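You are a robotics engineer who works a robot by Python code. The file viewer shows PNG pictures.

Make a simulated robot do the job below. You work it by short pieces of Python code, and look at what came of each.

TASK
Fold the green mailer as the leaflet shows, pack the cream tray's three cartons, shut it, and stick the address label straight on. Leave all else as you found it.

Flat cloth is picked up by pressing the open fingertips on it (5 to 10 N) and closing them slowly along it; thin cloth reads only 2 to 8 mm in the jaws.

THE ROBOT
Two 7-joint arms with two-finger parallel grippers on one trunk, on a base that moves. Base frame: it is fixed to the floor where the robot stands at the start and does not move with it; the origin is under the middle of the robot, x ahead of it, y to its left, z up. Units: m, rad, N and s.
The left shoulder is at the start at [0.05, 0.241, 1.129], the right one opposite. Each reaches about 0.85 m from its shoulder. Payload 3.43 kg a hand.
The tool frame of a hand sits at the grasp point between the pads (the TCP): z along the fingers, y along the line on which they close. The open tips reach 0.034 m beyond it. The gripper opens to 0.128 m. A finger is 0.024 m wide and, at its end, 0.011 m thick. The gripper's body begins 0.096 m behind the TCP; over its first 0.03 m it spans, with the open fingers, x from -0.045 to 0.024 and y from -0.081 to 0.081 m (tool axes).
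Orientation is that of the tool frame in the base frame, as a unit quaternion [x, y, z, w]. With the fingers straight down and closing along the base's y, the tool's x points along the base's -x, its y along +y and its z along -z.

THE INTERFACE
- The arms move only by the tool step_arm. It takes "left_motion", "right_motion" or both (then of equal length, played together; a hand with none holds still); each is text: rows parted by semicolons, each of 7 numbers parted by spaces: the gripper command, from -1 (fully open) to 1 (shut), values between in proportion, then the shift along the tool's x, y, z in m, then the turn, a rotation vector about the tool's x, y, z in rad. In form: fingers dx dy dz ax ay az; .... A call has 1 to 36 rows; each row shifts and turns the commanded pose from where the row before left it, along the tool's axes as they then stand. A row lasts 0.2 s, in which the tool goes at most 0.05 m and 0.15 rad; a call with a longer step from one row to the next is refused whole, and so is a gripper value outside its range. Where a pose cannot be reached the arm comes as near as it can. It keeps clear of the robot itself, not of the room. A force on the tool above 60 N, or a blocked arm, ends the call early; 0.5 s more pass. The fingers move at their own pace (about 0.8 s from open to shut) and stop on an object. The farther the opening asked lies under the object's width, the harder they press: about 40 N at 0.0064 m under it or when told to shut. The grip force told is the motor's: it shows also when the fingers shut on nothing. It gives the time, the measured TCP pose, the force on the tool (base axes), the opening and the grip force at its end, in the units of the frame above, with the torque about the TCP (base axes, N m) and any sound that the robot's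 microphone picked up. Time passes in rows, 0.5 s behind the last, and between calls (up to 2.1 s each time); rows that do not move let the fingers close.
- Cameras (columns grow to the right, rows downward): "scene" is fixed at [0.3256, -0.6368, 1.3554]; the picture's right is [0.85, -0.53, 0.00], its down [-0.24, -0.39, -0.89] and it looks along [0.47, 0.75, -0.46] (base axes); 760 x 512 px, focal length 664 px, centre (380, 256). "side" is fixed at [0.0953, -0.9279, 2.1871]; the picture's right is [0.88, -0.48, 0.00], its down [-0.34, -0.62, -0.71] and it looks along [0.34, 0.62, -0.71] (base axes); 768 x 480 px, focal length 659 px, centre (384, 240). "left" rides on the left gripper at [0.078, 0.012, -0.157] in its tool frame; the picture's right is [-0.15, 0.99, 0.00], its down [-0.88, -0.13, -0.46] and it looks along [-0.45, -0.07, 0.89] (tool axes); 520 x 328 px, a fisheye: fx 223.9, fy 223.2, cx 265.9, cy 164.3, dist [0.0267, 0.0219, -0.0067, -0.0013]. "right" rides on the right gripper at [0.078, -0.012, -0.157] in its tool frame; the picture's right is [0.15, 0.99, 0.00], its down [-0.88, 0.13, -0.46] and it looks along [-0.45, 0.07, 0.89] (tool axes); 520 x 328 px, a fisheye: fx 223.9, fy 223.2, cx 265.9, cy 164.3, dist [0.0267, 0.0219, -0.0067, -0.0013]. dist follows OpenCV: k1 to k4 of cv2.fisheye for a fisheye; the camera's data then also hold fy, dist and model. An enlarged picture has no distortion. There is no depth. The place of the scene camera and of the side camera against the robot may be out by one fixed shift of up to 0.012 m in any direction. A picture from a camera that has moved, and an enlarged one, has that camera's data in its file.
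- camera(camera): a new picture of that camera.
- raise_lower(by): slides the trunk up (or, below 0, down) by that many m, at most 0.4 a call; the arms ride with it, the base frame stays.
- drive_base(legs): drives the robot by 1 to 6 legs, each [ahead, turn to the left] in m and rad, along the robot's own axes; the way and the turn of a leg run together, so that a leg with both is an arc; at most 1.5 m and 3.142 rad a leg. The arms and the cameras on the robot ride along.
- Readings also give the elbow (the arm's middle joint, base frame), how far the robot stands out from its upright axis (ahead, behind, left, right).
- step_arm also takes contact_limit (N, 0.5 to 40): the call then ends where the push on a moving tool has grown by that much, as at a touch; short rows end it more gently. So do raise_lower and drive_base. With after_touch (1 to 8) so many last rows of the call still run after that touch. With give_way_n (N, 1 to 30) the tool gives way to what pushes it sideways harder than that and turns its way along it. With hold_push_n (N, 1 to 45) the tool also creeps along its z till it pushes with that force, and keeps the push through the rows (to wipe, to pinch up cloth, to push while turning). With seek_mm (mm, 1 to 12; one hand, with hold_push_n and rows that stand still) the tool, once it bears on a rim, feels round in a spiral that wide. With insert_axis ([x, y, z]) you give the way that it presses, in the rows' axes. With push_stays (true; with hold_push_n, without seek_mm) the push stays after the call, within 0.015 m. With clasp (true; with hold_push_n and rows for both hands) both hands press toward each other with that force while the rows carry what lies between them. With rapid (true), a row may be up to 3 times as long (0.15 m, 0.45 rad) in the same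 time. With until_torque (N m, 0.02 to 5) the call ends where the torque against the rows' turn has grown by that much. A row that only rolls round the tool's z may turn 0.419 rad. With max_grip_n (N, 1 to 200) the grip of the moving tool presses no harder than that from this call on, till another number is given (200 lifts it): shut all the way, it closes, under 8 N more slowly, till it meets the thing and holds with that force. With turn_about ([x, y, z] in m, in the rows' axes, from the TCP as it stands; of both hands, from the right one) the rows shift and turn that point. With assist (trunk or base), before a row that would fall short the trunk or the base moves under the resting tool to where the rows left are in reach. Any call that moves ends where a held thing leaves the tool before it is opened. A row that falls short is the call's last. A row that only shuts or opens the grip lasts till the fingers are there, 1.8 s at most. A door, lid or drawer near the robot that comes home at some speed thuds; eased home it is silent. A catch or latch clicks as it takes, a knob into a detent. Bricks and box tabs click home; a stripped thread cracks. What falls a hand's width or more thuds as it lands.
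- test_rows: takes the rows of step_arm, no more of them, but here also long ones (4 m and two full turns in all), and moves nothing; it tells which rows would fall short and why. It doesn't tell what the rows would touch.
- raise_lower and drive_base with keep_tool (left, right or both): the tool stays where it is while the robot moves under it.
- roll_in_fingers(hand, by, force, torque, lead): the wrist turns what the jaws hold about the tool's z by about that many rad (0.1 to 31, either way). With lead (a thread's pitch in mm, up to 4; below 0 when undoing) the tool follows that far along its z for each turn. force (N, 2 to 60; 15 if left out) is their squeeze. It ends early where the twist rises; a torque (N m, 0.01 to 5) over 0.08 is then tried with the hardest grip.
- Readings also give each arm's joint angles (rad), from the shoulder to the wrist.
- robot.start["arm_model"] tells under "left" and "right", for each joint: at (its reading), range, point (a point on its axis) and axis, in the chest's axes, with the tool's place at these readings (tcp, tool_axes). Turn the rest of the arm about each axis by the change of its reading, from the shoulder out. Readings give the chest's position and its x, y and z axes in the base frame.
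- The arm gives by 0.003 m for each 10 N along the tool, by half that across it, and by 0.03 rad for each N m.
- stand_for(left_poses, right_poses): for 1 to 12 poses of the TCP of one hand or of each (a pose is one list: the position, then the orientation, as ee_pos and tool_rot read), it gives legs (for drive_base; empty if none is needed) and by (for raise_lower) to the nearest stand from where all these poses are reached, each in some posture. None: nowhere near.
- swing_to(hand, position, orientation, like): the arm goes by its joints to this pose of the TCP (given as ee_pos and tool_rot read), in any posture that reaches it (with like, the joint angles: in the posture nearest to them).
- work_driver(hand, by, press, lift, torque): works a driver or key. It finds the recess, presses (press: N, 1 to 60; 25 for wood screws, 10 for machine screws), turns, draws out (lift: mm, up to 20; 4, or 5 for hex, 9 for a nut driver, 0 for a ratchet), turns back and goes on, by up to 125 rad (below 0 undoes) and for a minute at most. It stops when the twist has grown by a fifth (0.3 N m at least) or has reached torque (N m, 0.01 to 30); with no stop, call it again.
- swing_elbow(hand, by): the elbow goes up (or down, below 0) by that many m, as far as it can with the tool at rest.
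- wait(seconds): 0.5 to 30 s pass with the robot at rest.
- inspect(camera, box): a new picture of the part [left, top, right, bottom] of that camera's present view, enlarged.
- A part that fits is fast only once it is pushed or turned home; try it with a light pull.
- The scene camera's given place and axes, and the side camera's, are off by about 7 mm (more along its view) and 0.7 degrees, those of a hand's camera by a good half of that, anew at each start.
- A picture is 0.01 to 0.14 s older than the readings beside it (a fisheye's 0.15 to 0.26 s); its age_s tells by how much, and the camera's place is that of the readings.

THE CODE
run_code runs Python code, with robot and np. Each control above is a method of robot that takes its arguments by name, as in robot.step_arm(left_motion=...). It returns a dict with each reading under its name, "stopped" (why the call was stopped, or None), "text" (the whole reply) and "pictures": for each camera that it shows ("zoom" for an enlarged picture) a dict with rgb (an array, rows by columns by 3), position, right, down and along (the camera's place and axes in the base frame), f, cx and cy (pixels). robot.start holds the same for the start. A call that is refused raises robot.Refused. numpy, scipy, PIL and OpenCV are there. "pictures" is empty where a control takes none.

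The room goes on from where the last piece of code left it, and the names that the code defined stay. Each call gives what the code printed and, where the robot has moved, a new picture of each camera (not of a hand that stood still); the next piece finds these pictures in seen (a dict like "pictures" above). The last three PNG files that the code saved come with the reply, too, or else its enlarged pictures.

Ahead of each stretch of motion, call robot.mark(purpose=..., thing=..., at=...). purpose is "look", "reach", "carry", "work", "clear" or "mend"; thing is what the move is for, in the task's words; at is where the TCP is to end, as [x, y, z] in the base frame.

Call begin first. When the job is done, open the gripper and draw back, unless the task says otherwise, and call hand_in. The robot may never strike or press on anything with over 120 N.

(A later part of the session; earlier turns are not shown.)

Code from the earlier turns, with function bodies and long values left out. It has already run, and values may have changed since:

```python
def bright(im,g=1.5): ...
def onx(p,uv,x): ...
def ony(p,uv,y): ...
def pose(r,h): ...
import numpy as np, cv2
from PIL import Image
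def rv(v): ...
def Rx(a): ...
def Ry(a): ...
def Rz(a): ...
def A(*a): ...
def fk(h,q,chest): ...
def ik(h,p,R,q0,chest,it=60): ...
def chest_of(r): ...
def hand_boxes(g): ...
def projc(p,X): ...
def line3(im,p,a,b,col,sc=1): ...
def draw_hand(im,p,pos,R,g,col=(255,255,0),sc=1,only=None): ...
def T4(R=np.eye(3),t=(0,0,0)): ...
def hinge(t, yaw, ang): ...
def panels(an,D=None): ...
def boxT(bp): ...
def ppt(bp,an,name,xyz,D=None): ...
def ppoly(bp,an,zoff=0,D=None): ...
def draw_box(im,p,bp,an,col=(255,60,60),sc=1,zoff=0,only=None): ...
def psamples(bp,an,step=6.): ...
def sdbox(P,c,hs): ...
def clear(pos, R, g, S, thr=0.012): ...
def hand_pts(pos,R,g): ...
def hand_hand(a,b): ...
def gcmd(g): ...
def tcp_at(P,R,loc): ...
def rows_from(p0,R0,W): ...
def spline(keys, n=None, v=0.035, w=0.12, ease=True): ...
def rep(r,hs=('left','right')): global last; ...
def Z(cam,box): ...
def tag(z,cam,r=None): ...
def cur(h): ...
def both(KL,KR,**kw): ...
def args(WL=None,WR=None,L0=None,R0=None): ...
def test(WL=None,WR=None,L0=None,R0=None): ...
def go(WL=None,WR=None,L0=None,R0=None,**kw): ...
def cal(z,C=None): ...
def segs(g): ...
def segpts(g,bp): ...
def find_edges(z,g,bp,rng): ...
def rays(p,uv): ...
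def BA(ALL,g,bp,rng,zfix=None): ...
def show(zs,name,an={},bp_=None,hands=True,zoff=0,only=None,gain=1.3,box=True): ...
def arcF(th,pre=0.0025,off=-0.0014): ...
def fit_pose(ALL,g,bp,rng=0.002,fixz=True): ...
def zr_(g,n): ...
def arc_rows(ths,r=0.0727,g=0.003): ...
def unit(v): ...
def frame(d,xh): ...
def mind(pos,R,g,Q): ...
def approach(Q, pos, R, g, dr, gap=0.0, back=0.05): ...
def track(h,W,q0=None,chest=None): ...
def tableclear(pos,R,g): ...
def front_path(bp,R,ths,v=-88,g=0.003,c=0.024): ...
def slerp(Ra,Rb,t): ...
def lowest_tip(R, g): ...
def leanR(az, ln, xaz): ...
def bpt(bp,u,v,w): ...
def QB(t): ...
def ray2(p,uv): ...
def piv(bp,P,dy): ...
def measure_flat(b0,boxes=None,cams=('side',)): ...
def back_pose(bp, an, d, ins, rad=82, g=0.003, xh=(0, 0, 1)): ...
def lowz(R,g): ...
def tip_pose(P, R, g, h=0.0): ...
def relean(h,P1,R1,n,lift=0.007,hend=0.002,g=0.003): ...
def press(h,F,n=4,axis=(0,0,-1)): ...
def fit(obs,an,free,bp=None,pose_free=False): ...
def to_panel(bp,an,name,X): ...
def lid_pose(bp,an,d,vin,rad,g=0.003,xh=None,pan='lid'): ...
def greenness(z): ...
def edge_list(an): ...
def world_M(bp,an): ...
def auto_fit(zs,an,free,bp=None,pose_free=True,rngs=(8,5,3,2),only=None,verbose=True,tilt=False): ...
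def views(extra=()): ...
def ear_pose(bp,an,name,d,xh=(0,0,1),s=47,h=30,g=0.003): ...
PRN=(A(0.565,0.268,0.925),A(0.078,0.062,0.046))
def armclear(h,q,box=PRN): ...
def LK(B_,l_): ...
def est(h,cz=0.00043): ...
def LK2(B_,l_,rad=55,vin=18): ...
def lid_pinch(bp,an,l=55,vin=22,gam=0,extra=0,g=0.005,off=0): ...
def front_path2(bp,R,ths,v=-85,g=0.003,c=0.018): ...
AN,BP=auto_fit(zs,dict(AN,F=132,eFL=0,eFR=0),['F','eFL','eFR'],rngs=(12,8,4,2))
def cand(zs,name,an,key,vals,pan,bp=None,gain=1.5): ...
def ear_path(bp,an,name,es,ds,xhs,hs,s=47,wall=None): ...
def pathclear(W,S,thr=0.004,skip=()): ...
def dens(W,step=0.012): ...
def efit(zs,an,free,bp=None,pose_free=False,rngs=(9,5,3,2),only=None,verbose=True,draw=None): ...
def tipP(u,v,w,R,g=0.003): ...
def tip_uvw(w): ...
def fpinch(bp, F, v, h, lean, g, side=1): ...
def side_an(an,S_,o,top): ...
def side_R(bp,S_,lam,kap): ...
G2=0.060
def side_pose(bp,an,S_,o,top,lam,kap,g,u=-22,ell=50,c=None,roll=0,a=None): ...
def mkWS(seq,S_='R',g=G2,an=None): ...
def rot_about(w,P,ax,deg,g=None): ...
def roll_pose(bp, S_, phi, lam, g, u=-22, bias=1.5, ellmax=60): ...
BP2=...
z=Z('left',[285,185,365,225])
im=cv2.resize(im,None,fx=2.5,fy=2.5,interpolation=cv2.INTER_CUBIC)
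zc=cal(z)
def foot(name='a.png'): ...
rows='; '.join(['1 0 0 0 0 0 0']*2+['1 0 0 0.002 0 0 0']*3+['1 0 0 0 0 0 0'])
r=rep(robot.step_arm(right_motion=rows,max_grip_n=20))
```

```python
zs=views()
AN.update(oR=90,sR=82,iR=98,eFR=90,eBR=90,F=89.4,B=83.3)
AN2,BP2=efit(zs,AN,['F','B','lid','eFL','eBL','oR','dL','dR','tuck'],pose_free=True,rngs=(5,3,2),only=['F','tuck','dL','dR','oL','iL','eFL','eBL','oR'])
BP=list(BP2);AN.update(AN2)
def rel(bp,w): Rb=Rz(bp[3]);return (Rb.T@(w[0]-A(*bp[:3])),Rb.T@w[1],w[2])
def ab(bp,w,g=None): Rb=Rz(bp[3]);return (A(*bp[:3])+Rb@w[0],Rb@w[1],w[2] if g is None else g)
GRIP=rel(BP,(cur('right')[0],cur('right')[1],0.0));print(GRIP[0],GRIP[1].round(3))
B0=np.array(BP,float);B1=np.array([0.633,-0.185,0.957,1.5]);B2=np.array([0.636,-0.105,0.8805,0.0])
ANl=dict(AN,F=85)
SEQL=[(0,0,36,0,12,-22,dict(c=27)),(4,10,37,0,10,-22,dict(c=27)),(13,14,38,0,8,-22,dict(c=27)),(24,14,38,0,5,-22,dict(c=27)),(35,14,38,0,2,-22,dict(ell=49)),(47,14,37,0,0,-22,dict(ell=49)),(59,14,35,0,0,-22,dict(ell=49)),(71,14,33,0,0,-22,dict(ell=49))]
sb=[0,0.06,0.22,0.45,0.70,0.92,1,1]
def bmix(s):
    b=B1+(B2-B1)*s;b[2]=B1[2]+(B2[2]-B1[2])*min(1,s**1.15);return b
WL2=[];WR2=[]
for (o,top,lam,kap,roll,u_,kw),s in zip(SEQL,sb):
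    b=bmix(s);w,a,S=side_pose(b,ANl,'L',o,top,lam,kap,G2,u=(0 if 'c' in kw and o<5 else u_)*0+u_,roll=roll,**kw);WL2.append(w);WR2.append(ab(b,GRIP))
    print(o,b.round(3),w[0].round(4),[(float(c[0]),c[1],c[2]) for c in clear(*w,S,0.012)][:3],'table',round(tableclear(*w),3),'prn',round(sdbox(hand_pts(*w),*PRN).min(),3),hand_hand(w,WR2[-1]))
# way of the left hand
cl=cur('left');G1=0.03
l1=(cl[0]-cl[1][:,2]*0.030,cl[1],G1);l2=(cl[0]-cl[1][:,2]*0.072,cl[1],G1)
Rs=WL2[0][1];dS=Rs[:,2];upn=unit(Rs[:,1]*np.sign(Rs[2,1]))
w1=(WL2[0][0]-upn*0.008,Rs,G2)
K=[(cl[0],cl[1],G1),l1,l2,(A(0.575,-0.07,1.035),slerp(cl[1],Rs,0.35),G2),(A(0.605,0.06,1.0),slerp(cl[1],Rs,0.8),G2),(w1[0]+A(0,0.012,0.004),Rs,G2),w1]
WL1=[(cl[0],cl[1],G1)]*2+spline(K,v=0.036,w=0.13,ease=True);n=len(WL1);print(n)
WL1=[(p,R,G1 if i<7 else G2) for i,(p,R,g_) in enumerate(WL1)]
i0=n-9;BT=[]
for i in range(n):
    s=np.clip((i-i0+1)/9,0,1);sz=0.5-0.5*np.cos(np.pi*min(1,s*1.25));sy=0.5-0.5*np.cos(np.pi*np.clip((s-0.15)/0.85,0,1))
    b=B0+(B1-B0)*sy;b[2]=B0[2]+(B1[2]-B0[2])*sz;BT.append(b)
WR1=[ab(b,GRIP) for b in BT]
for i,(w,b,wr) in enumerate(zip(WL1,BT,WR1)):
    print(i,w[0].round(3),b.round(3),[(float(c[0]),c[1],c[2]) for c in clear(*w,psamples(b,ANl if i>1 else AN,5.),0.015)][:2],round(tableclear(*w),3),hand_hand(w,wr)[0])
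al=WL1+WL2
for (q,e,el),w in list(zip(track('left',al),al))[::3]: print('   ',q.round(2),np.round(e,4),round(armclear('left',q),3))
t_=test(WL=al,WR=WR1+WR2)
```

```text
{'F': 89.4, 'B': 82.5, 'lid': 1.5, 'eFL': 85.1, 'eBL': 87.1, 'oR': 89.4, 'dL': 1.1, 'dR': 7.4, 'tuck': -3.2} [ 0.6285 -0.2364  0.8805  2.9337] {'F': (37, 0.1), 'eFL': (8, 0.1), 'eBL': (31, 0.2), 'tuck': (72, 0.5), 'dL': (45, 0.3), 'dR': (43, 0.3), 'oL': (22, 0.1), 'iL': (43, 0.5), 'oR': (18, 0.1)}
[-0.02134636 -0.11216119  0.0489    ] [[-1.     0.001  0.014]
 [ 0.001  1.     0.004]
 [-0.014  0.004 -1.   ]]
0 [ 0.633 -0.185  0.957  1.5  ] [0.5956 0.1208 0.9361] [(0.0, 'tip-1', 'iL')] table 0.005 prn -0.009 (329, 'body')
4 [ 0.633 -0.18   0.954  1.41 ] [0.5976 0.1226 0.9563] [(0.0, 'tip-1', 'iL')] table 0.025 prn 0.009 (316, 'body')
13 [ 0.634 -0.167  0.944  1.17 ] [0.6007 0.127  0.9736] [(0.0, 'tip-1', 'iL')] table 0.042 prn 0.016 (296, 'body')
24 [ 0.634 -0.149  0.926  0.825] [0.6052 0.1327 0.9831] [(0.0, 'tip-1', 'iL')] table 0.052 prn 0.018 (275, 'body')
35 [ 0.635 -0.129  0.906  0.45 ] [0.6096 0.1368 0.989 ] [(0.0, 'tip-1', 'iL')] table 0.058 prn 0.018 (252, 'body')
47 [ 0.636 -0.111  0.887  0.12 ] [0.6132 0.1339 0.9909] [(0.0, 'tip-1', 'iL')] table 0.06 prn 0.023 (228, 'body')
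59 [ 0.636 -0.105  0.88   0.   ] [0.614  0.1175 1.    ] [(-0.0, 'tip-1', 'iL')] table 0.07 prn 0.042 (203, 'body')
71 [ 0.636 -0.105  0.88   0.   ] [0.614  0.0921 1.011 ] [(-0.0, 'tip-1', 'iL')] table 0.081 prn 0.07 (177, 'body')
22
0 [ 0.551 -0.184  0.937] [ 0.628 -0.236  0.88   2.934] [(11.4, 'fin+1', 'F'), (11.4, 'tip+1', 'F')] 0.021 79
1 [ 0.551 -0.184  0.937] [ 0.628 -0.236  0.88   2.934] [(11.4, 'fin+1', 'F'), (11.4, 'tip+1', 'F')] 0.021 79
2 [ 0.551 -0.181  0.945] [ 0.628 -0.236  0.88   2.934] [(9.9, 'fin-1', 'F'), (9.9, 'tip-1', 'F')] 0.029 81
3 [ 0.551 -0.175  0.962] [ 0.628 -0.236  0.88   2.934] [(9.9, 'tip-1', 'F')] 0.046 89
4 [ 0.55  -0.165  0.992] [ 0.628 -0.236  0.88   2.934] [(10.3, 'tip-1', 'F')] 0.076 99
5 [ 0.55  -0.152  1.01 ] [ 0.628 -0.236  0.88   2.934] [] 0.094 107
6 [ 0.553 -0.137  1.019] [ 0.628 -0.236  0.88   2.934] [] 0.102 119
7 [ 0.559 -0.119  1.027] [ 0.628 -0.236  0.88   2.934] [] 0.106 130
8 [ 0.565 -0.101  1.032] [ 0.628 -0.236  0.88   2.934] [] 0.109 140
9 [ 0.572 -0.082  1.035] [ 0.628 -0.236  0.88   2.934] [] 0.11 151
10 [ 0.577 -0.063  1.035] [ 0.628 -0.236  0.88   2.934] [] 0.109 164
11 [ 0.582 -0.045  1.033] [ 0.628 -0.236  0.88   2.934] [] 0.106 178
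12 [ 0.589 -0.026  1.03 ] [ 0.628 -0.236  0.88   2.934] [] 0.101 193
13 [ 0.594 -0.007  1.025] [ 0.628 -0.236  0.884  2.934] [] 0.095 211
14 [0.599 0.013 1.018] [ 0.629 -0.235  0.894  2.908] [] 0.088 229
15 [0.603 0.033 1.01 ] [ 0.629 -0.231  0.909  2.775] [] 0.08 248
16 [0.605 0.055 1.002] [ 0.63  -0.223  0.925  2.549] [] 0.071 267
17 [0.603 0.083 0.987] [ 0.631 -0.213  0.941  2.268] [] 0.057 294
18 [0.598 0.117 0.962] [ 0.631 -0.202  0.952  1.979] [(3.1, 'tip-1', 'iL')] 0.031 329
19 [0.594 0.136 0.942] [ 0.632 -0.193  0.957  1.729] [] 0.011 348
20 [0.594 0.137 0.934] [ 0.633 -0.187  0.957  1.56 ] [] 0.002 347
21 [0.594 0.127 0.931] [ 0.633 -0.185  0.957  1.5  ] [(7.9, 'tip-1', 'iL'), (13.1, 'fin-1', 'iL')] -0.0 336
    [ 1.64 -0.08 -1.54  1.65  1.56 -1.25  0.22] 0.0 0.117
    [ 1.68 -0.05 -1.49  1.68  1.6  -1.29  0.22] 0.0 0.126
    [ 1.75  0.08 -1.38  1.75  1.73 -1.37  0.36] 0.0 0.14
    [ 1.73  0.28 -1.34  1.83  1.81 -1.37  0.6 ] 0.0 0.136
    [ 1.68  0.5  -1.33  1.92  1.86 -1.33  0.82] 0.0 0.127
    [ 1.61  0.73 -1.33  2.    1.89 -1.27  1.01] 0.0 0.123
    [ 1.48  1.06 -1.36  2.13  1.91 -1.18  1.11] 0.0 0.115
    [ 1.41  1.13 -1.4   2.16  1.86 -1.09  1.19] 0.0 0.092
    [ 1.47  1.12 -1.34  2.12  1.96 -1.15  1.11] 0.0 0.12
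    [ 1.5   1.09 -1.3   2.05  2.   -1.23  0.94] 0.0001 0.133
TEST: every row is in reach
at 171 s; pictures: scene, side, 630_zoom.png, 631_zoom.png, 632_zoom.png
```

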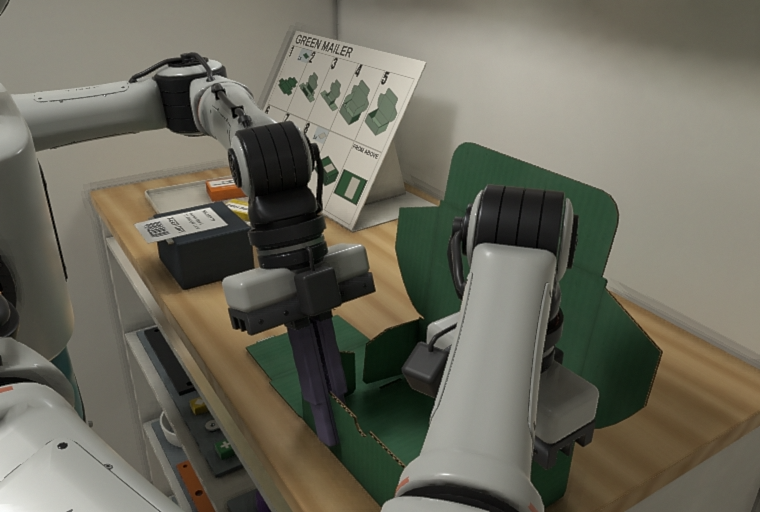

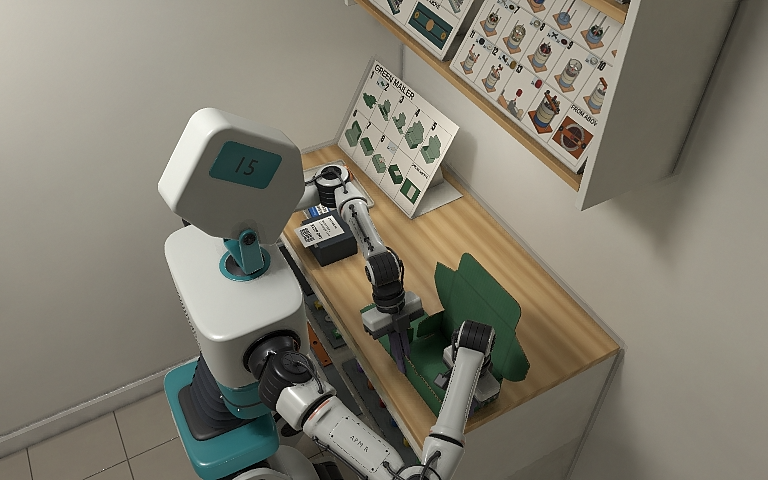

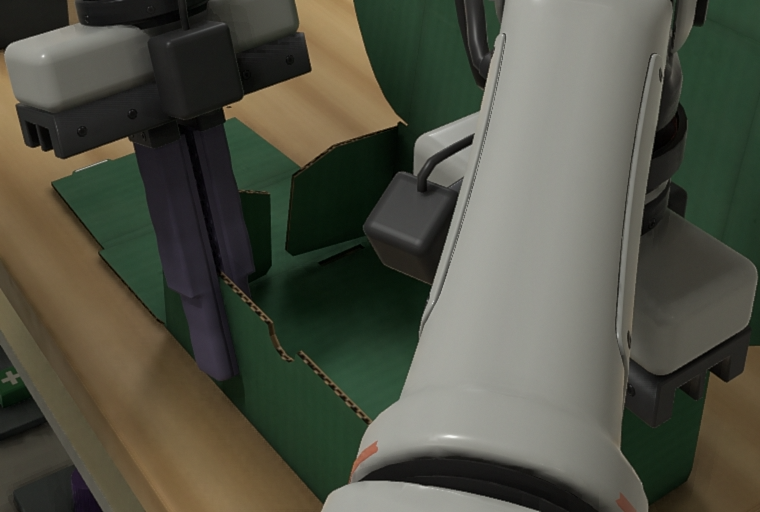

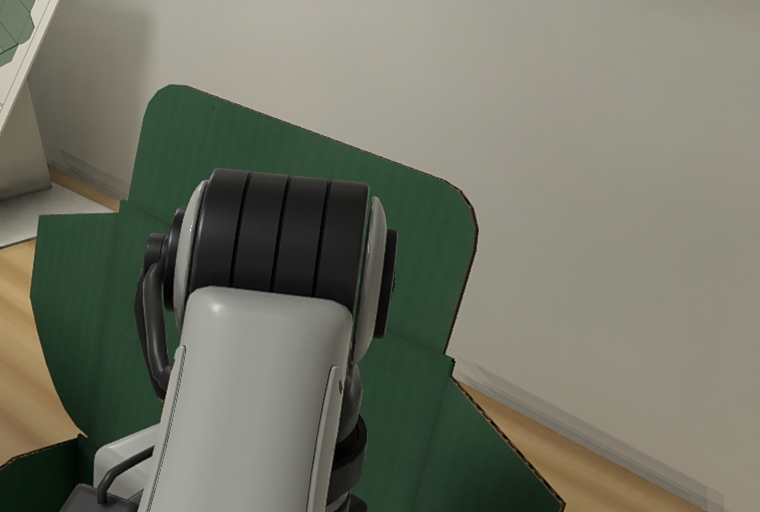

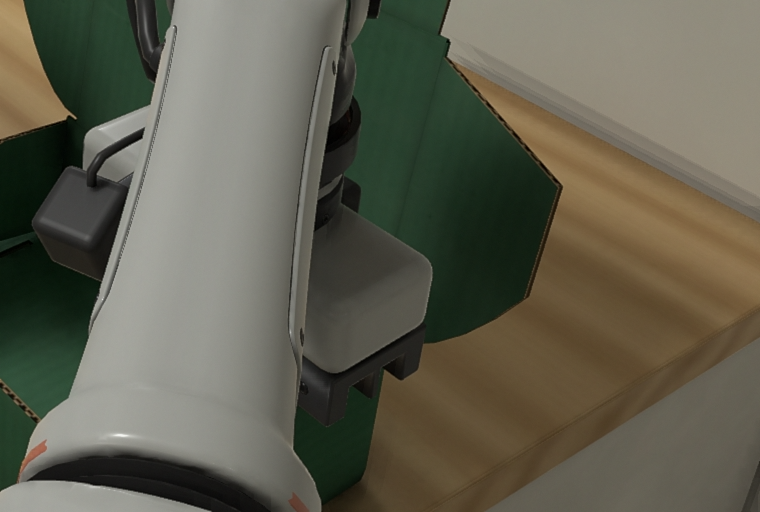

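```python
B1=np.array([0.630,-0.229,0.966,2.6])
SEQL=[(0,0,35,0,32,-22,dict(c=27)),(4,10,36,0,29,-22,dict(c=27)),(13,14,37,0,24,-22,dict(c=27)),(24,14,37,0,18,-22,dict(c=27)),(35,14,37,0,12,-22,dict(ell=49)),(47,14,36,0,7,-22,dict(ell=49)),(59,14,35,0,3,-22,dict(ell=49)),(69,14,33,0,0,-22,dict(ell=49)),(75,14,32,0,0,-22,dict(ell=49))]
sy_=[0,0.01,0.06,0.18,0.38,0.62,0.85,0.98,1];sz_=[0,0.01,0.09,0.24,0.44,0.67,0.87,0.97,1]
WL2=[];WR2=[]
for (o,top,lam,kap,roll,u_,kw),s,sz in zip(SEQL,sy_,sz_):
    b=B1+(B2-B1)*s;b[2]=B1[2]+(B2[2]-B1[2])*sz
    w,a,S=side_pose(b,ANl,'L',o,top,lam,kap,G2,u=u_,roll=roll,**kw);WL2.append(w);WR2.append(ab(b,GRIP))
    print(o,b.round(3),w[0].round(4),[(float(c[0]),c[1],c[2]) for c in clear(*w,S,0.012)][:3],'table',round(tableclear(*w),3),'prn',round(sdbox(hand_pts(*w),*PRN).min(),3),hand_hand(w,WR2[-1]))
Rs=WL2[0][1];dS=Rs[:,2];upn=unit(A(0,-np.cos(np.radians(35)),np.sin(np.radians(35))))
w1=(WL2[0][0]-upn*0.009,Rs,G2)
K=[(cl[0],cl[1],G1),l1,l2,(A(0.562,-0.085,1.025),slerp(cl[1],Rs,0.35),G2),(A(0.58,0.03,1.005),slerp(cl[1],Rs,0.8),G2),(w1[0]+A(0,0.012,0.022),Rs,G2),(w1[0]+A(0,0.006,0.004),Rs,G2)]
WL1=[(cl[0],cl[1],G1)]*2+spline(K,v=0.036,w=0.125,ease=True)+[w1]*3;n=len(WL1);print(n)
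WL1=[(p,R,G1 if i<7 else G2) for i,(p,R,g_) in enumerate(WL1)]
m=7;i0=n-m;BT=[]
for i in range(n):
    s=np.clip((i-i0+1)/m,0,1);sz=0.5-0.5*np.cos(np.pi*s);sy=0.5-0.5*np.cos(np.pi*np.clip((s-0.3)/0.7,0,1))
    b=B0+(B1-B0)*sy;b[2]=B0[2]+(B1[2]-B0[2])*sz;BT.append(b)
WR1=[ab(b,GRIP) for b in BT]
for i,(w,b,wr) in enumerate(zip(WL1,BT,WR1)):
    if i>9: print(i,w[0].round(3),b.round(3),[(float(c[0]),c[1],c[2]) for c in clear(*w,psamples(b,ANl if i>1 else AN,5.),0.02)][:2],round(tableclear(*w),3),'prn',round(sdbox(hand_pts(*w),*PRN).min(),3))
al=WL1+WL2
for (q,e,el),w in list(zip(track('left',al),al))[::3]: print('   ',q.round(2),np.round(e,4),round(armclear('left',q),3))
t_=test(WL=al,WR=WR1+WR2)
```

```text
0 [ 0.63  -0.229  0.966  2.6  ] [0.5754 0.0747 0.9466] [(0.0, 'tip-1', 'iL')] table 0.016 prn 0.001 (328, 'body')
4 [ 0.63  -0.228  0.965  2.574] [0.5773 0.0735 0.9686] [(0.0, 'tip-1', 'iL')] table 0.038 prn 0.021 (316, 'body')
13 [ 0.63  -0.222  0.958  2.444] [0.5814 0.0721 0.9889] [(0.0, 'tip-1', 'iL')] table 0.057 prn 0.039 (296, 'body')
24 [ 0.631 -0.207  0.945  2.132] [0.5876 0.075  1.0023] [(0.0, 'tip-1', 'iL')] table 0.07 prn 0.053 (275, 'body')
35 [ 0.632 -0.182  0.928  1.612] [0.5943 0.0843 1.0109] [(0.0, 'tip-1', 'iL')] table 0.079 prn 0.063 (252, 'body')
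47 [ 0.634 -0.152  0.909  0.988] [0.6025 0.0937 1.0126] [(0.1, 'tip-1', 'iL')] table 0.081 prn 0.067 (228, 'body')
59 [ 0.635 -0.124  0.892  0.39 ] [0.6094 0.0992 1.011 ] [(0.1, 'tip-1', 'iL')] table 0.08 prn 0.063 (203, 'body')
69 [ 0.636 -0.107  0.883  0.052] [0.6137 0.094  1.0124] [(0.0, 'tip-1', 'iL')] table 0.083 prn 0.07 (181, 'body')
75 [ 0.636 -0.105  0.88   0.   ] [0.614  0.0833 1.0138] [(0.0, 'tip-1', 'iL')] table 0.084 prn 0.08 (168, 'body')
29
10 [ 0.56  -0.098  1.025] [ 0.628 -0.236  0.88   2.934] [] 0.1 prn 0.202
11 [ 0.562 -0.086  1.025] [ 0.628 -0.236  0.88   2.934] [] 0.099 prn 0.197
12 [ 0.564 -0.073  1.025] [ 0.628 -0.236  0.88   2.934] [] 0.097 prn 0.192
13 [ 0.567 -0.06   1.024] [ 0.628 -0.236  0.88   2.934] [] 0.095 prn 0.181
14 [ 0.57  -0.046  1.022] [ 0.628 -0.236  0.88   2.934] [] 0.093 prn 0.165
15 [ 0.573 -0.033  1.02 ] [ 0.628 -0.236  0.88   2.934] [] 0.09 prn 0.15
16 [ 0.575 -0.018  1.017] [ 0.628 -0.236  0.88   2.934] [] 0.088 prn 0.136
17 [ 0.578 -0.004  1.014] [ 0.628 -0.236  0.88   2.934] [] 0.084 prn 0.122
18 [0.579 0.011 1.01 ] [ 0.628 -0.236  0.88   2.934] [] 0.08 prn 0.107
19 [0.58  0.027 1.006] [ 0.628 -0.236  0.88   2.934] [] 0.075 prn 0.088
20 [0.579 0.046 1.   ] [ 0.628 -0.236  0.88   2.934] [] 0.069 prn 0.068
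21 [0.578 0.069 0.991] [ 0.628 -0.236  0.88   2.934] [] 0.06 prn 0.049
22 [0.576 0.088 0.978] [ 0.628 -0.236  0.885  2.934] [] 0.047 prn 0.034
23 [0.575 0.094 0.966] [ 0.628 -0.236  0.897  2.934] [] 0.036 prn 0.021
24 [0.575 0.091 0.954] [ 0.629 -0.236  0.914  2.907] [] 0.023 prn 0.008
25 [0.575 0.088 0.945] [ 0.629 -0.234  0.933  2.824] [(7.5, 'tip-1', 'iL')] 0.015 prn 0.0
26 [0.575 0.082 0.941] [ 0.629 -0.232  0.95   2.719] [(2.0, 'tip-1', 'iL')] 0.011 prn -0.004
27 [0.575 0.082 0.941] [ 0.63  -0.23   0.962  2.633] [(7.2, 'tip-1', 'iL'), (16.9, 'fin-1', 'iL')] 0.011 prn -0.004
28 [0.575 0.082 0.941] [ 0.63  -0.229  0.966  2.6  ] [(9.0, 'tip-1', 'iL'), (13.7, 'fin-1', 'iL')] 0.011 prn -0.004
    [ 1.64 -0.08 -1.54  1.65  1.56 -1.25  0.22] 0.0 0.117
    [ 1.68 -0.05 -1.5   1.67  1.6  -1.28  0.22] 0.0 0.125
    [ 1.75  0.04 -1.4   1.73  1.71 -1.36  0.34] 0.0 0.139
    [ 1.73  0.18 -1.37  1.81  1.78 -1.35  0.63] 0.0 0.138
    [ 1.71  0.33 -1.36  1.89  1.82 -1.32  0.91] 0.0 0.133
    [ 1.68  0.5  -1.36  1.98  1.85 -1.27  1.17] 0.0 0.127
    [ 1.65  0.69 -1.37  2.07  1.87 -1.22  1.42] 0.0 0.127
    [ 1.6   0.93 -1.39  2.18  1.89 -1.17  1.63] 0.0 0.134
    [ 1.52  1.04 -1.44  2.24  1.81 -1.08  1.76] 0.0 0.11
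    [ 1.5   1.01 -1.47  2.24  1.77 -1.05  1.79] 0.0001 0.101
    [ 1.55  0.99 -1.42  2.23  1.82 -1.08  1.76] 0.0 0.117
    [ 1.58  0.98 -1.33  2.13  1.95 -1.18  1.38] 0.0 0.141
    [ 1.6   0.93 -1.32  2.03  1.96 -1.29  1.12] 0.0 0.14
Traceback (most recent call last):
  File "code116", line 23, in <module>
    t_=test(WL=al,WR=WR1+WR2)
  File "code14", line 14, in test
    r=robot.test_rows(**args(WL,WR,L0,R0));print('TEST:',r['text']);return r
Refused: the rows must be a list of 1 to 36 entries
at 171 s; pictures: none, as the robot has not moved
```

```python
B1=np.array([0.630,-0.229,0.972,2.6])
SEQL=[(0,0,32,0,0,-22,dict(c=31)),(4,10,33,0,0,-22,dict(c=28)),(13,14,35,0,0,-22,dict(c=26)),(24,14,36,0,0,-22,dict(c=24)),(35,14,37,0,0,-22,dict(ell=49)),(47,14,36,0,0,-22,dict(ell=49)),(59,14,35,0,0,-22,dict(ell=49)),(69,14,33,0,0,-22,dict(ell=49)),(75,14,32,0,0,-22,dict(ell=49))]
WL2=[];WR2=[]
for (o,top,lam,kap,roll,u_,kw),s,sz in zip(SEQL,sy_,sz_):
    b=B1+(B2-B1)*s;b[2]=B1[2]+(B2[2]-B1[2])*sz
    w,a,S=side_pose(b,ANl,'L',o,top,lam,kap,G2,u=u_,roll=roll,**kw);WL2.append(w);WR2.append(ab(b,GRIP))
    print(o,b.round(3),w[0].round(4),[(float(c[0]),c[1],c[2]) for c in clear(*w,S,0.012)][:3],'table',round(tableclear(*w),3),'prn',round(sdbox(hand_pts(*w),*PRN).min(),3),hand_hand(w,WR2[-1]))
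Rs=WL2[0][1];dS=Rs[:,2];upn=unit(A(0,-np.cos(np.radians(32)),np.sin(np.radians(32))))
w1=(WL2[0][0]-upn*0.008,Rs,G2)
K=[(cl[0],cl[1],G1),l1,l2,(A(0.568,-0.085,1.025),slerp(cl[1],Rs,0.4),G2),(A(0.59,0.03,1.01),slerp(cl[1],Rs,0.85),G2),(w1[0]+A(0,0.012,0.022),Rs,G2),(w1[0]+A(0,0.014,0.004),Rs,G2)]
WL1=[(cl[0],cl[1],G1)]*2+spline(K,v=0.036,w=0.135,ease=True)+[(w1[0]+A(0,0.012,0.002),Rs,G2),(w1[0]+A(0,0.006,0.001),Rs,G2),w1];n=len(WL1);print(n)
WL1=[(p,R,G1 if i<7 else G2) for i,(p,R,g_) in enumerate(WL1)]
m=8;i0=n-m;BT=[]
for i in range(n):
    s=np.clip((i-i0+1)/m,0,1);sz=0.5-0.5*np.cos(np.pi*s);sy=0.5-0.5*np.cos(np.pi*np.clip((s-0.3)/0.7,0,1))
    b=B0+(B1-B0)*sy;b[2]=B0[2]+(B1[2]-B0[2])*sz;BT.append(b)
WR1=[ab(b,GRIP) for b in BT]
for i,(w,b,wr) in enumerate(zip(WL1,BT,WR1)):
    if i>9: print(i,w[0].round(3),b.round(3),[(float(c[0]),c[1],c[2]) for c in clear(*w,psamples(b,ANl if i>1 else AN,5.),0.025)][:2],round(tableclear(*w),3),'prn',round(sdbox(hand_pts(*w),*PRN).min(),3))
t_=test(WL=WL1+WL2,WR=WR1+WR2)
```

```text
0 [ 0.63  -0.229  0.972  2.6  ] [0.5942 0.0743 0.9514] [(-0.0, 'tip-1', 'iL'), (8.8, 'fin-1', 'iL')] table 0.022 prn 0.021 (321, 'body')
4 [ 0.63  -0.228  0.971  2.574] [0.5945 0.0742 0.9762] [(0.0, 'tip-1', 'iL'), (11.5, 'fin-1', 'iL')] table 0.046 prn 0.043 (317, 'body')
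13 [ 0.63  -0.222  0.964  2.444] [0.5958 0.073  0.9974] [(-0.0, 'tip-1', 'iL')] table 0.067 prn 0.059 (298, 'body')
24 [ 0.631 -0.207  0.95   2.132] [0.5985 0.0762 1.011 ] [(0.0, 'tip-1', 'iL')] table 0.08 prn 0.07 (276, 'body')
35 [ 0.632 -0.182  0.932  1.612] [0.6028 0.0834 1.0154] [(0.0, 'tip-1', 'iL')] table 0.085 prn 0.072 (252, 'body')
47 [ 0.634 -0.152  0.911  0.988] [0.6075 0.0927 1.0151] [(0.0, 'tip-1', 'iL')] table 0.084 prn 0.07 (228, 'body')
59 [ 0.635 -0.124  0.892  0.39 ] [0.6116 0.0987 1.0119] [(0.0, 'tip-1', 'iL')] table 0.082 prn 0.064 (203, 'body')
69 [ 0.636 -0.107  0.883  0.052] [0.6137 0.094  1.0126] [(0.0, 'tip-1', 'iL')] table 0.083 prn 0.07 (181, 'body')
75 [ 0.636 -0.105  0.88   0.   ] [0.614  0.0833 1.0138] [(0.0, 'tip-1', 'iL')] table 0.084 prn 0.08 (168, 'body')
23
10 [ 0.57  -0.074  1.025] [ 0.628 -0.236  0.88   2.934] [] 0.099 prn 0.185
11 [ 0.575 -0.056  1.024] [ 0.628 -0.236  0.88   2.934] [] 0.097 prn 0.176
12 [ 0.579 -0.036  1.022] [ 0.628 -0.236  0.88   2.934] [] 0.093 prn 0.16
13 [ 0.583 -0.016  1.019] [ 0.628 -0.236  0.88   2.934] [] 0.09 prn 0.138
14 [0.587 0.006 1.015] [ 0.628 -0.236  0.88   2.934] [] 0.085 prn 0.117
15 [0.59 0.03 1.01] [ 0.628 -0.236  0.884  2.934] [] 0.08 prn 0.096
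16 [0.593 0.063 0.997] [ 0.628 -0.236  0.894  2.934] [] 0.068 prn 0.069
17 [0.594 0.089 0.977] [ 0.629 -0.236  0.909  2.924] [] 0.047 prn 0.045
18 [0.594 0.095 0.961] [ 0.629 -0.235  0.926  2.871] [] 0.031 prn 0.028
19 [0.594 0.095 0.951] [ 0.629 -0.233  0.944  2.786] [(7.9, 'tip-1', 'iL')] 0.022 prn 0.019
20 [0.594 0.093 0.949] [ 0.63  -0.231  0.959  2.694] [(11.8, 'tip-1', 'iL')] 0.02 prn 0.017
21 [0.594 0.087 0.948] [ 0.63  -0.23   0.969  2.626] [(11.2, 'tip-1', 'iL'), (17.3, 'fin-1', 'iL')] 0.019 prn 0.016
22 [0.594 0.081 0.947] [ 0.63  -0.229  0.972  2.6  ] [(8.0, 'tip-1', 'iL'), (9.3, 'fin-1', 'iL')] 0.018 prn 0.015
TEST: every row is in reach
at 171 s; pictures: scene, side
```

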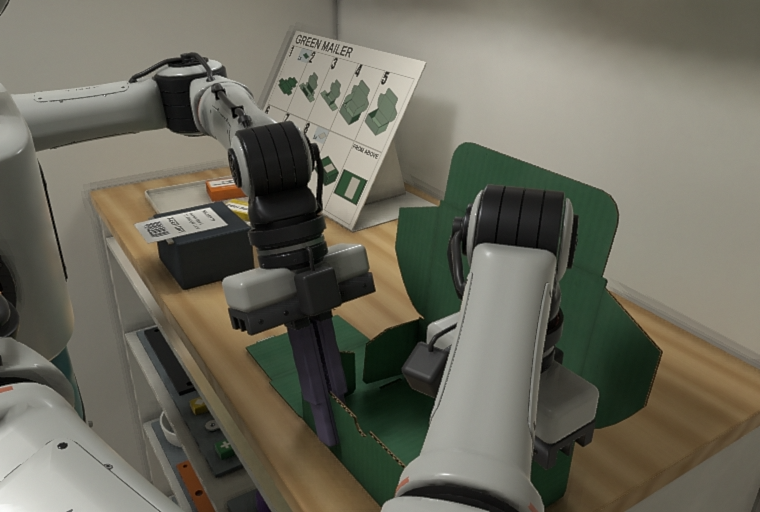

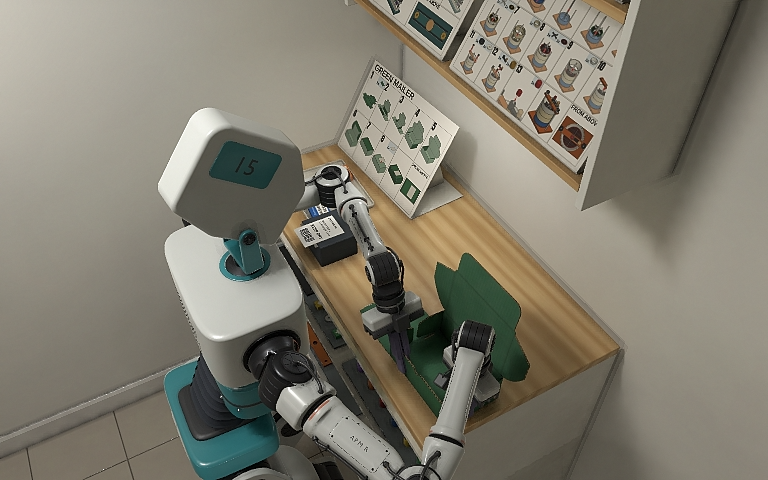

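```python
eR=est('right');print(eR[0],cur('right')[0])
robot.mark(purpose='reach',thing='left side wall of the green mailer',at=WL1[-1][0].tolist())
r=go(WL=WL1,WR=WR1,R0=(eR[0],eR[1],0.0),max_grip_n=30)
zs=[Z('side',[345,200,605,400]),Z('scene',[220,50,600,356]),Z('scene',[400,50,760,356]),Z('scene',[220,200,600,456]),Z('left',[120,20,400,190])]
show([zs[0],zs[-1]],'a.png',an=ANl,bp_=list(B1))
```

```text
[ 0.61263  -0.34962   0.918994] [ 0.6129 -0.3495  0.9294]
t 176.2 stopped: None
  left pos [0.5946 0.0803 0.945 ] z [ 0.02  -0.53  -0.848] x [-0.999 -0.037  0.   ] F [0.3, -0.1, -0.3] M [0.02, 0.0, 0.01] gap 0.0594 gf 0.1 q [ 1.51  0.94 -1.43  2.16  1.77 -1.13  1.23]
  right pos [ 0.6141 -0.3426  1.0184] z [ 0.004  0.004 -1.   ] x [-0.999 -0.042 -0.004] F [-0.5, 0.5, -0.5] M [-0.11, 0.05, 0.01] gap 0.0083 gf 40.4 q [ 1.57  1.18 -1.14  1.92 -1.41  1.97 -2.41]
  > left joints allow a turn about the tool's z of: [4.189, -1.745]
  > right joints allow a turn about the tool's z of: [5.411, -0.524]
  > stops so far: 1
  chest [0.2194, -0.0004, 1.1259] [0.2216, 0.0049, 0.003]
  err left [ 0.4 -0.8 -2.2] [-0.05  0.02 -0.46]
  err right [ 0.3 -0.6 -2.5] [-0.01  0.57 -0.12]
at 176 s; pictures: scene, right, left, side, a.png
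```

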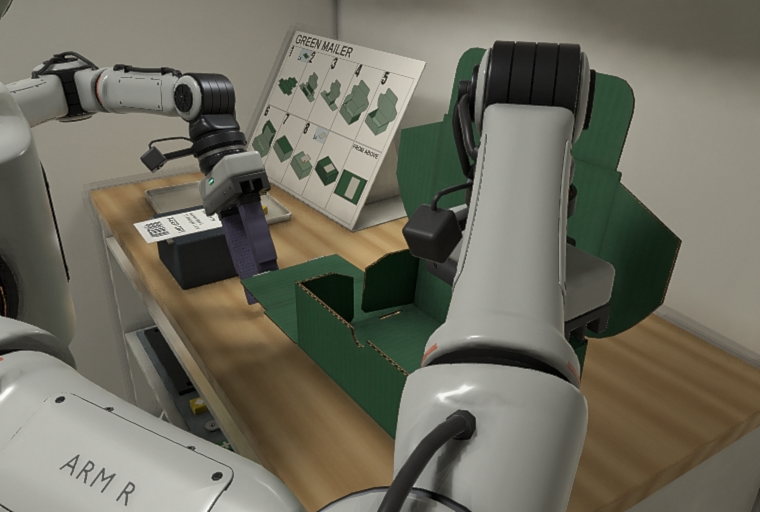

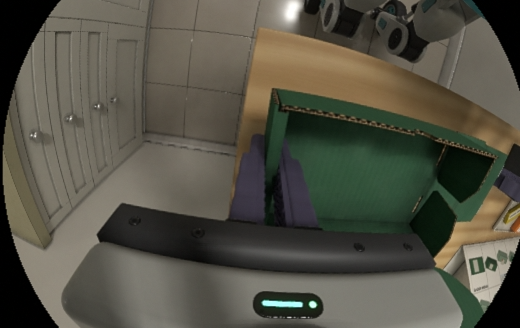

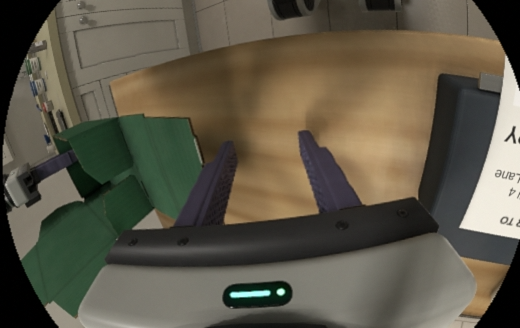

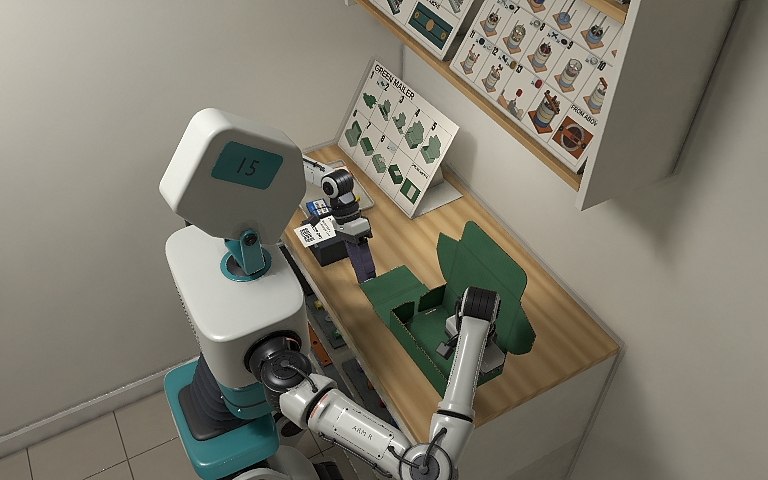

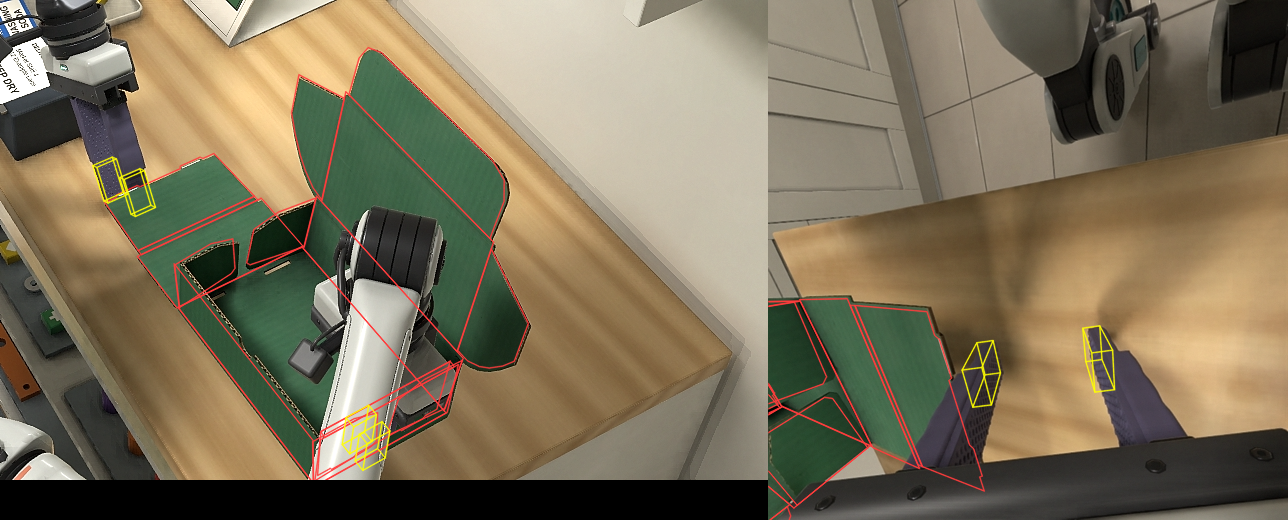

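```python
def dens2(WA,WB_,step=0.015):
    oa=[WA[0]];ob=[WB_[0]]
    for a0,a1,b0,b1 in zip(WA[:-1],WA[1:],WB_[:-1],WB_[1:]):
        n=max(1,int(np.ceil(max(np.linalg.norm(a1[0]-a0[0]),np.linalg.norm(b1[0]-b0[0]))/step)))
        for k in range(1,n+1):
            oa.append((a0[0]+(a1[0]-a0[0])*k/n,slerp(a0[1],a1[1],k/n),a1[2]));ob.append((b0[0]+(b1[0]-b0[0])*k/n,slerp(b0[1],b1[1],k/n),b1[2]))
    return oa,ob
WLd,WRd=dens2(WL2,WR2,0.016);print(len(WLd))
robot.mark(purpose='work',thing='left outer side wall of the green mailer',at=WLd[-1][0].tolist())
r=go(WL=WLd,WR=WRd)
BP=list(B2)
def views2(extra=()): return [Z('side',[330,200,560,360]),Z('side',[330,290,560,450]),Z('scene',[200,80,560,330]),Z('scene',[200,260,560,512]),Z('scene',[360,80,720,330])]+list(extra)
zs=views2([Z('left',[120,20,400,190])])
AN2,BP2=efit(zs,side_an(dict(AN,F=89,eFL=89,eBL=89),'L',76,12),['F','B','lid','eFL','eBL','oL','sL','oR'],pose_free=True,rngs=(9,5,3,2))
show([zs[1],zs[-1]],'a.png',an=AN2,bp_=BP2)
```

```text
18
t 180.3 stopped: None
  left pos [0.6151 0.0832 1.0143] z [ 0.001 -0.532 -0.847] x [-1.    -0.004  0.001] F [1.2, 1.0, 1.4] M [-0.01, 0.02, -0.01] gap 0.0592 gf 0.0 q [ 1.61  0.88 -1.31  2.02  1.94 -1.3   1.17]
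  right pos [ 0.6135 -0.2159  0.9292] z [ 0.012 -0.004 -1.   ] x [-1.    -0.004 -0.012] F [0.9, -2.5, 3.0] M [-0.06, 0.18, 0.0] gap 0.0083 gf 40.5 q [ 1.5   0.92 -1.35  2.08 -1.54  1.74 -2.  ]
  > left joints allow a turn about the tool's z of: [4.189, -1.92]
  > right joints allow a turn about the tool's z of: [4.887, -0.873]
  > stops so far: 1
  chest [0.2194, -0.0013, 1.1234] [0.2216, 0.0049, 0.003]
  err left [ 1.1 -0.1  0.5] [-0.16  0.06  0.22]
  err right [-1.2  1.3 -0.2] [-0.44  0.12  0.3 ]
{'F': 89.9, 'B': 83.4, 'lid': 0.3, 'eFL': 87.3, 'eBL': 87.3, 'oL': 76.7, 'sL': 4.4, 'oR': 89.2} [ 0.6328 -0.1054  0.8805  0.3   ] {'F': (74, 0.1), 'eFL': (17, 0.2), 'eBL': (7, 0.0), 'tuck': (67, 0.2), 'dL': (13, 0.6), 'dR': (68, 0.2), 'oL': (36, 0.4), 'iL': (60, 0.4), 'oR': (24, 0.4), 'eBR': (1, 0.0), 'iR': (4, 0.8)}
at 180 s; pictures: scene, right, left, side, a.png
```

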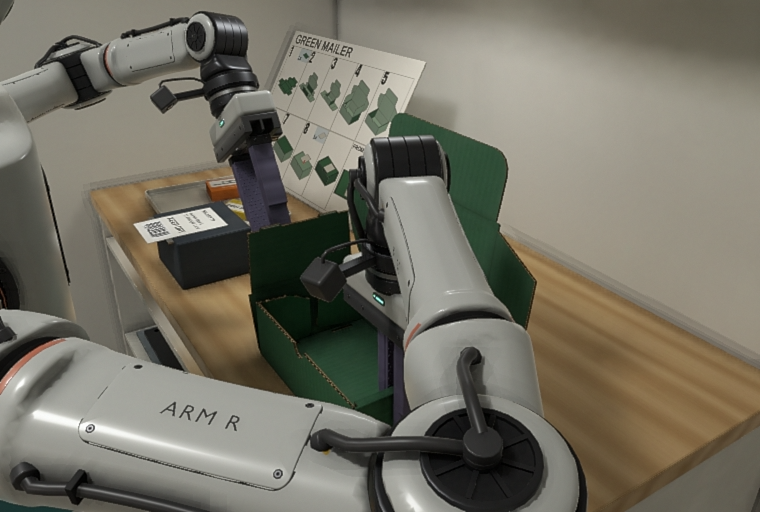

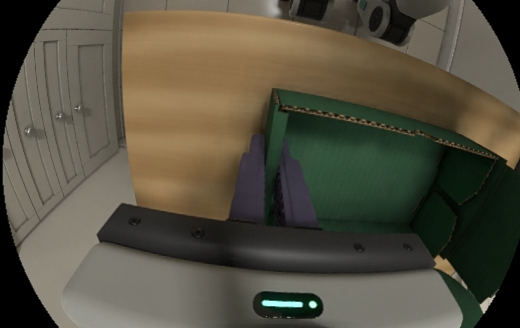

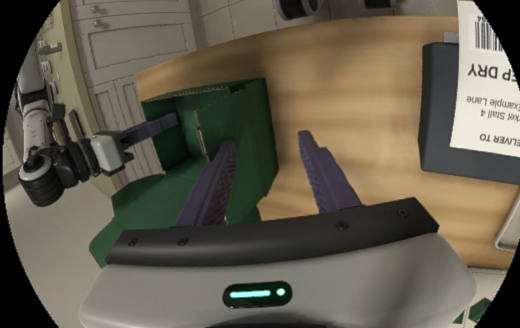

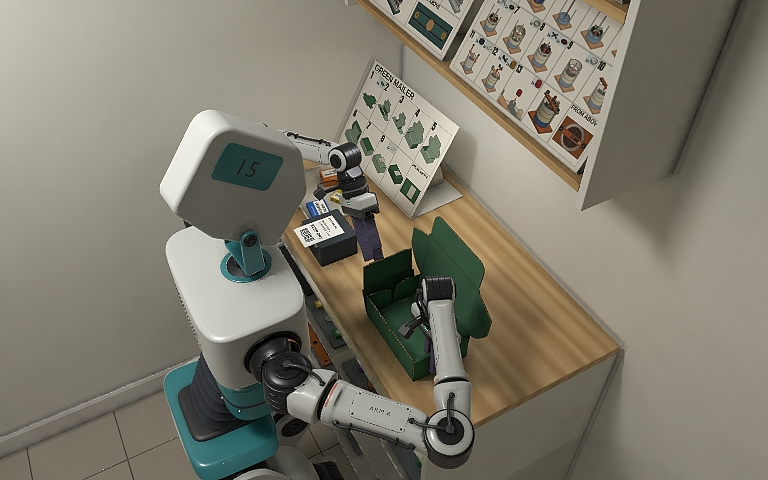

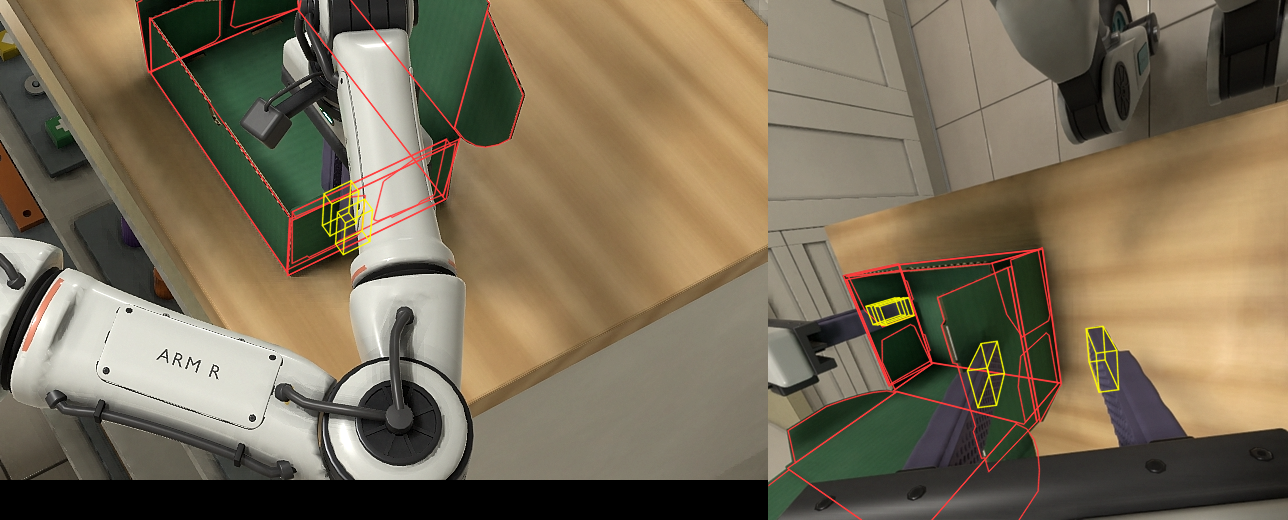

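```python
BP=list(BP2);AN.update(F=89.9,B=83.4,lid=0.3,eFL=90,eBL=90)
SEQ2=[(84,12,31,0,0,-22,dict(ell=49)),(90,20,29,0,0,-22,dict(ell=49)),(90,36,27,0,0,-22,dict(ell=49)),(90,54,25,0,0,-22,dict(ell=49)),(90,72,23,0,0,-22,dict(ell=48)),(90,90,20,0,0,-22,dict(ell=47))]
WS=mkWS(SEQ2,'L')
Wr=dens([cur('left')]+WS,0.009)[1:];prev=Wr[-1]
for phi,lam,g_ in [(12,14,0.060),(24,8,0.060),(36,3,0.052),(48,0,0.045)]:
    w,ell=roll_pose(BP,'L',phi,lam,g_);print(phi,round(ell,1),w[0].round(4),[(float(c[0]),c[1],c[2]) for c in clear(*w,psamples(BP,side_an(AN,'L',90,90+phi),3.),0.006)][:3],hand_hand(w,cur('right')))
    Wr+=[((prev[0]+w[0])/2,slerp(prev[1],w[1],0.5),g_),w];prev=w
print(len(Wr));t_=test(WL=Wr)
assert 'every row' in t_['text']
robot.mark(purpose='work',thing='left inner side wall of the green mailer (roll it over)',at=Wr[-1][0].tolist())
r=go(WL=Wr)
zs=views2([Z('left',[120,20,400,190]),Z('right',[380,110,520,260])])
AN2,BP2=efit(zs,side_an(AN,'L',89,138),['F','B','lid','oL','oR'],pose_free=True,rngs=(6,4,3,2),only=['F','tuck','dL','dR','oL','oR'])
show(zs[-2:],'a.png',an=AN2,bp_=BP2);show(zs[-2:],'b.png',box=False,hands=False,gain=1.8)
```

```text
12 50.0 [ 0.6103 -0.0102  0.9711] [(0.1, 'tip-1', 'iL'), (1.6, 'tip+1', 'oL'), (4.4, 'tip+1', 'eFL')] (74, 'body')
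24 54.5 [ 0.6103 -0.0143  0.963 ] [(0.3, 'tip-1', 'iL'), (1.7, 'tip+1', 'oL'), (4.5, 'tip+1', 'eFL')] (55, 'body')
36 52.0 [ 0.6103 -0.0135  0.9576] [(0.1, 'tip-1', 'iL'), (1.6, 'tip+1', 'oL'), (3.2, 'tip+1', 'sL')] (45, 'body')
48 52.1 [ 0.6103 -0.0119  0.9506] [(0.0, 'tip-1', 'iL'), (1.5, 'tip+1', 'oL'), (1.5, 'tip+1', 'sL')] (42, 'body')
23
TEST: every row is in reach
t 185.3 stopped: None
  left pos [ 0.6096 -0.0143  0.9518] z [-0.004 -0.    -1.   ] x [-1.    -0.004  0.004] F [-0.1, -1.1, 2.0] M [-0.09, 0.0, 0.03] gap 0.045 gf 0.7 q [ 1.77  0.22 -1.59  1.72  1.77 -1.57  1.51]
  right pos [ 0.6133 -0.2156  0.9292] z [ 0.012 -0.002 -1.   ] x [-1.    -0.006 -0.012] F [0.0, -0.9, 3.7] M [0.0, 0.04, 0.0] gap 0.0083 gf 39.8 q [ 1.5   0.92 -1.35  2.08 -1.54  1.73 -2.  ]
  > left joints allow a turn about the tool's z of: [4.538, -2.094]
  > stops so far: 1
  chest [0.2195, -0.0002, 1.1252] [0.2216, 0.0048, 0.003]
  err left [-0.7 -2.4  1.2] [-0.    0.23 -0.07]
{'F': 89.5, 'B': 83.9, 'lid': 0.7, 'oL': 91.2, 'oR': 89.6} [ 0.6327 -0.1045  0.8805  0.4962] {'F': (87, 0.1), 'tuck': (66, 0.2), 'dL': (14, 0.6), 'dR': (55, 0.2), 'oR': (24, 0.3)}
at 185 s; pictures: scene, left, side, a.png, b.png
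```

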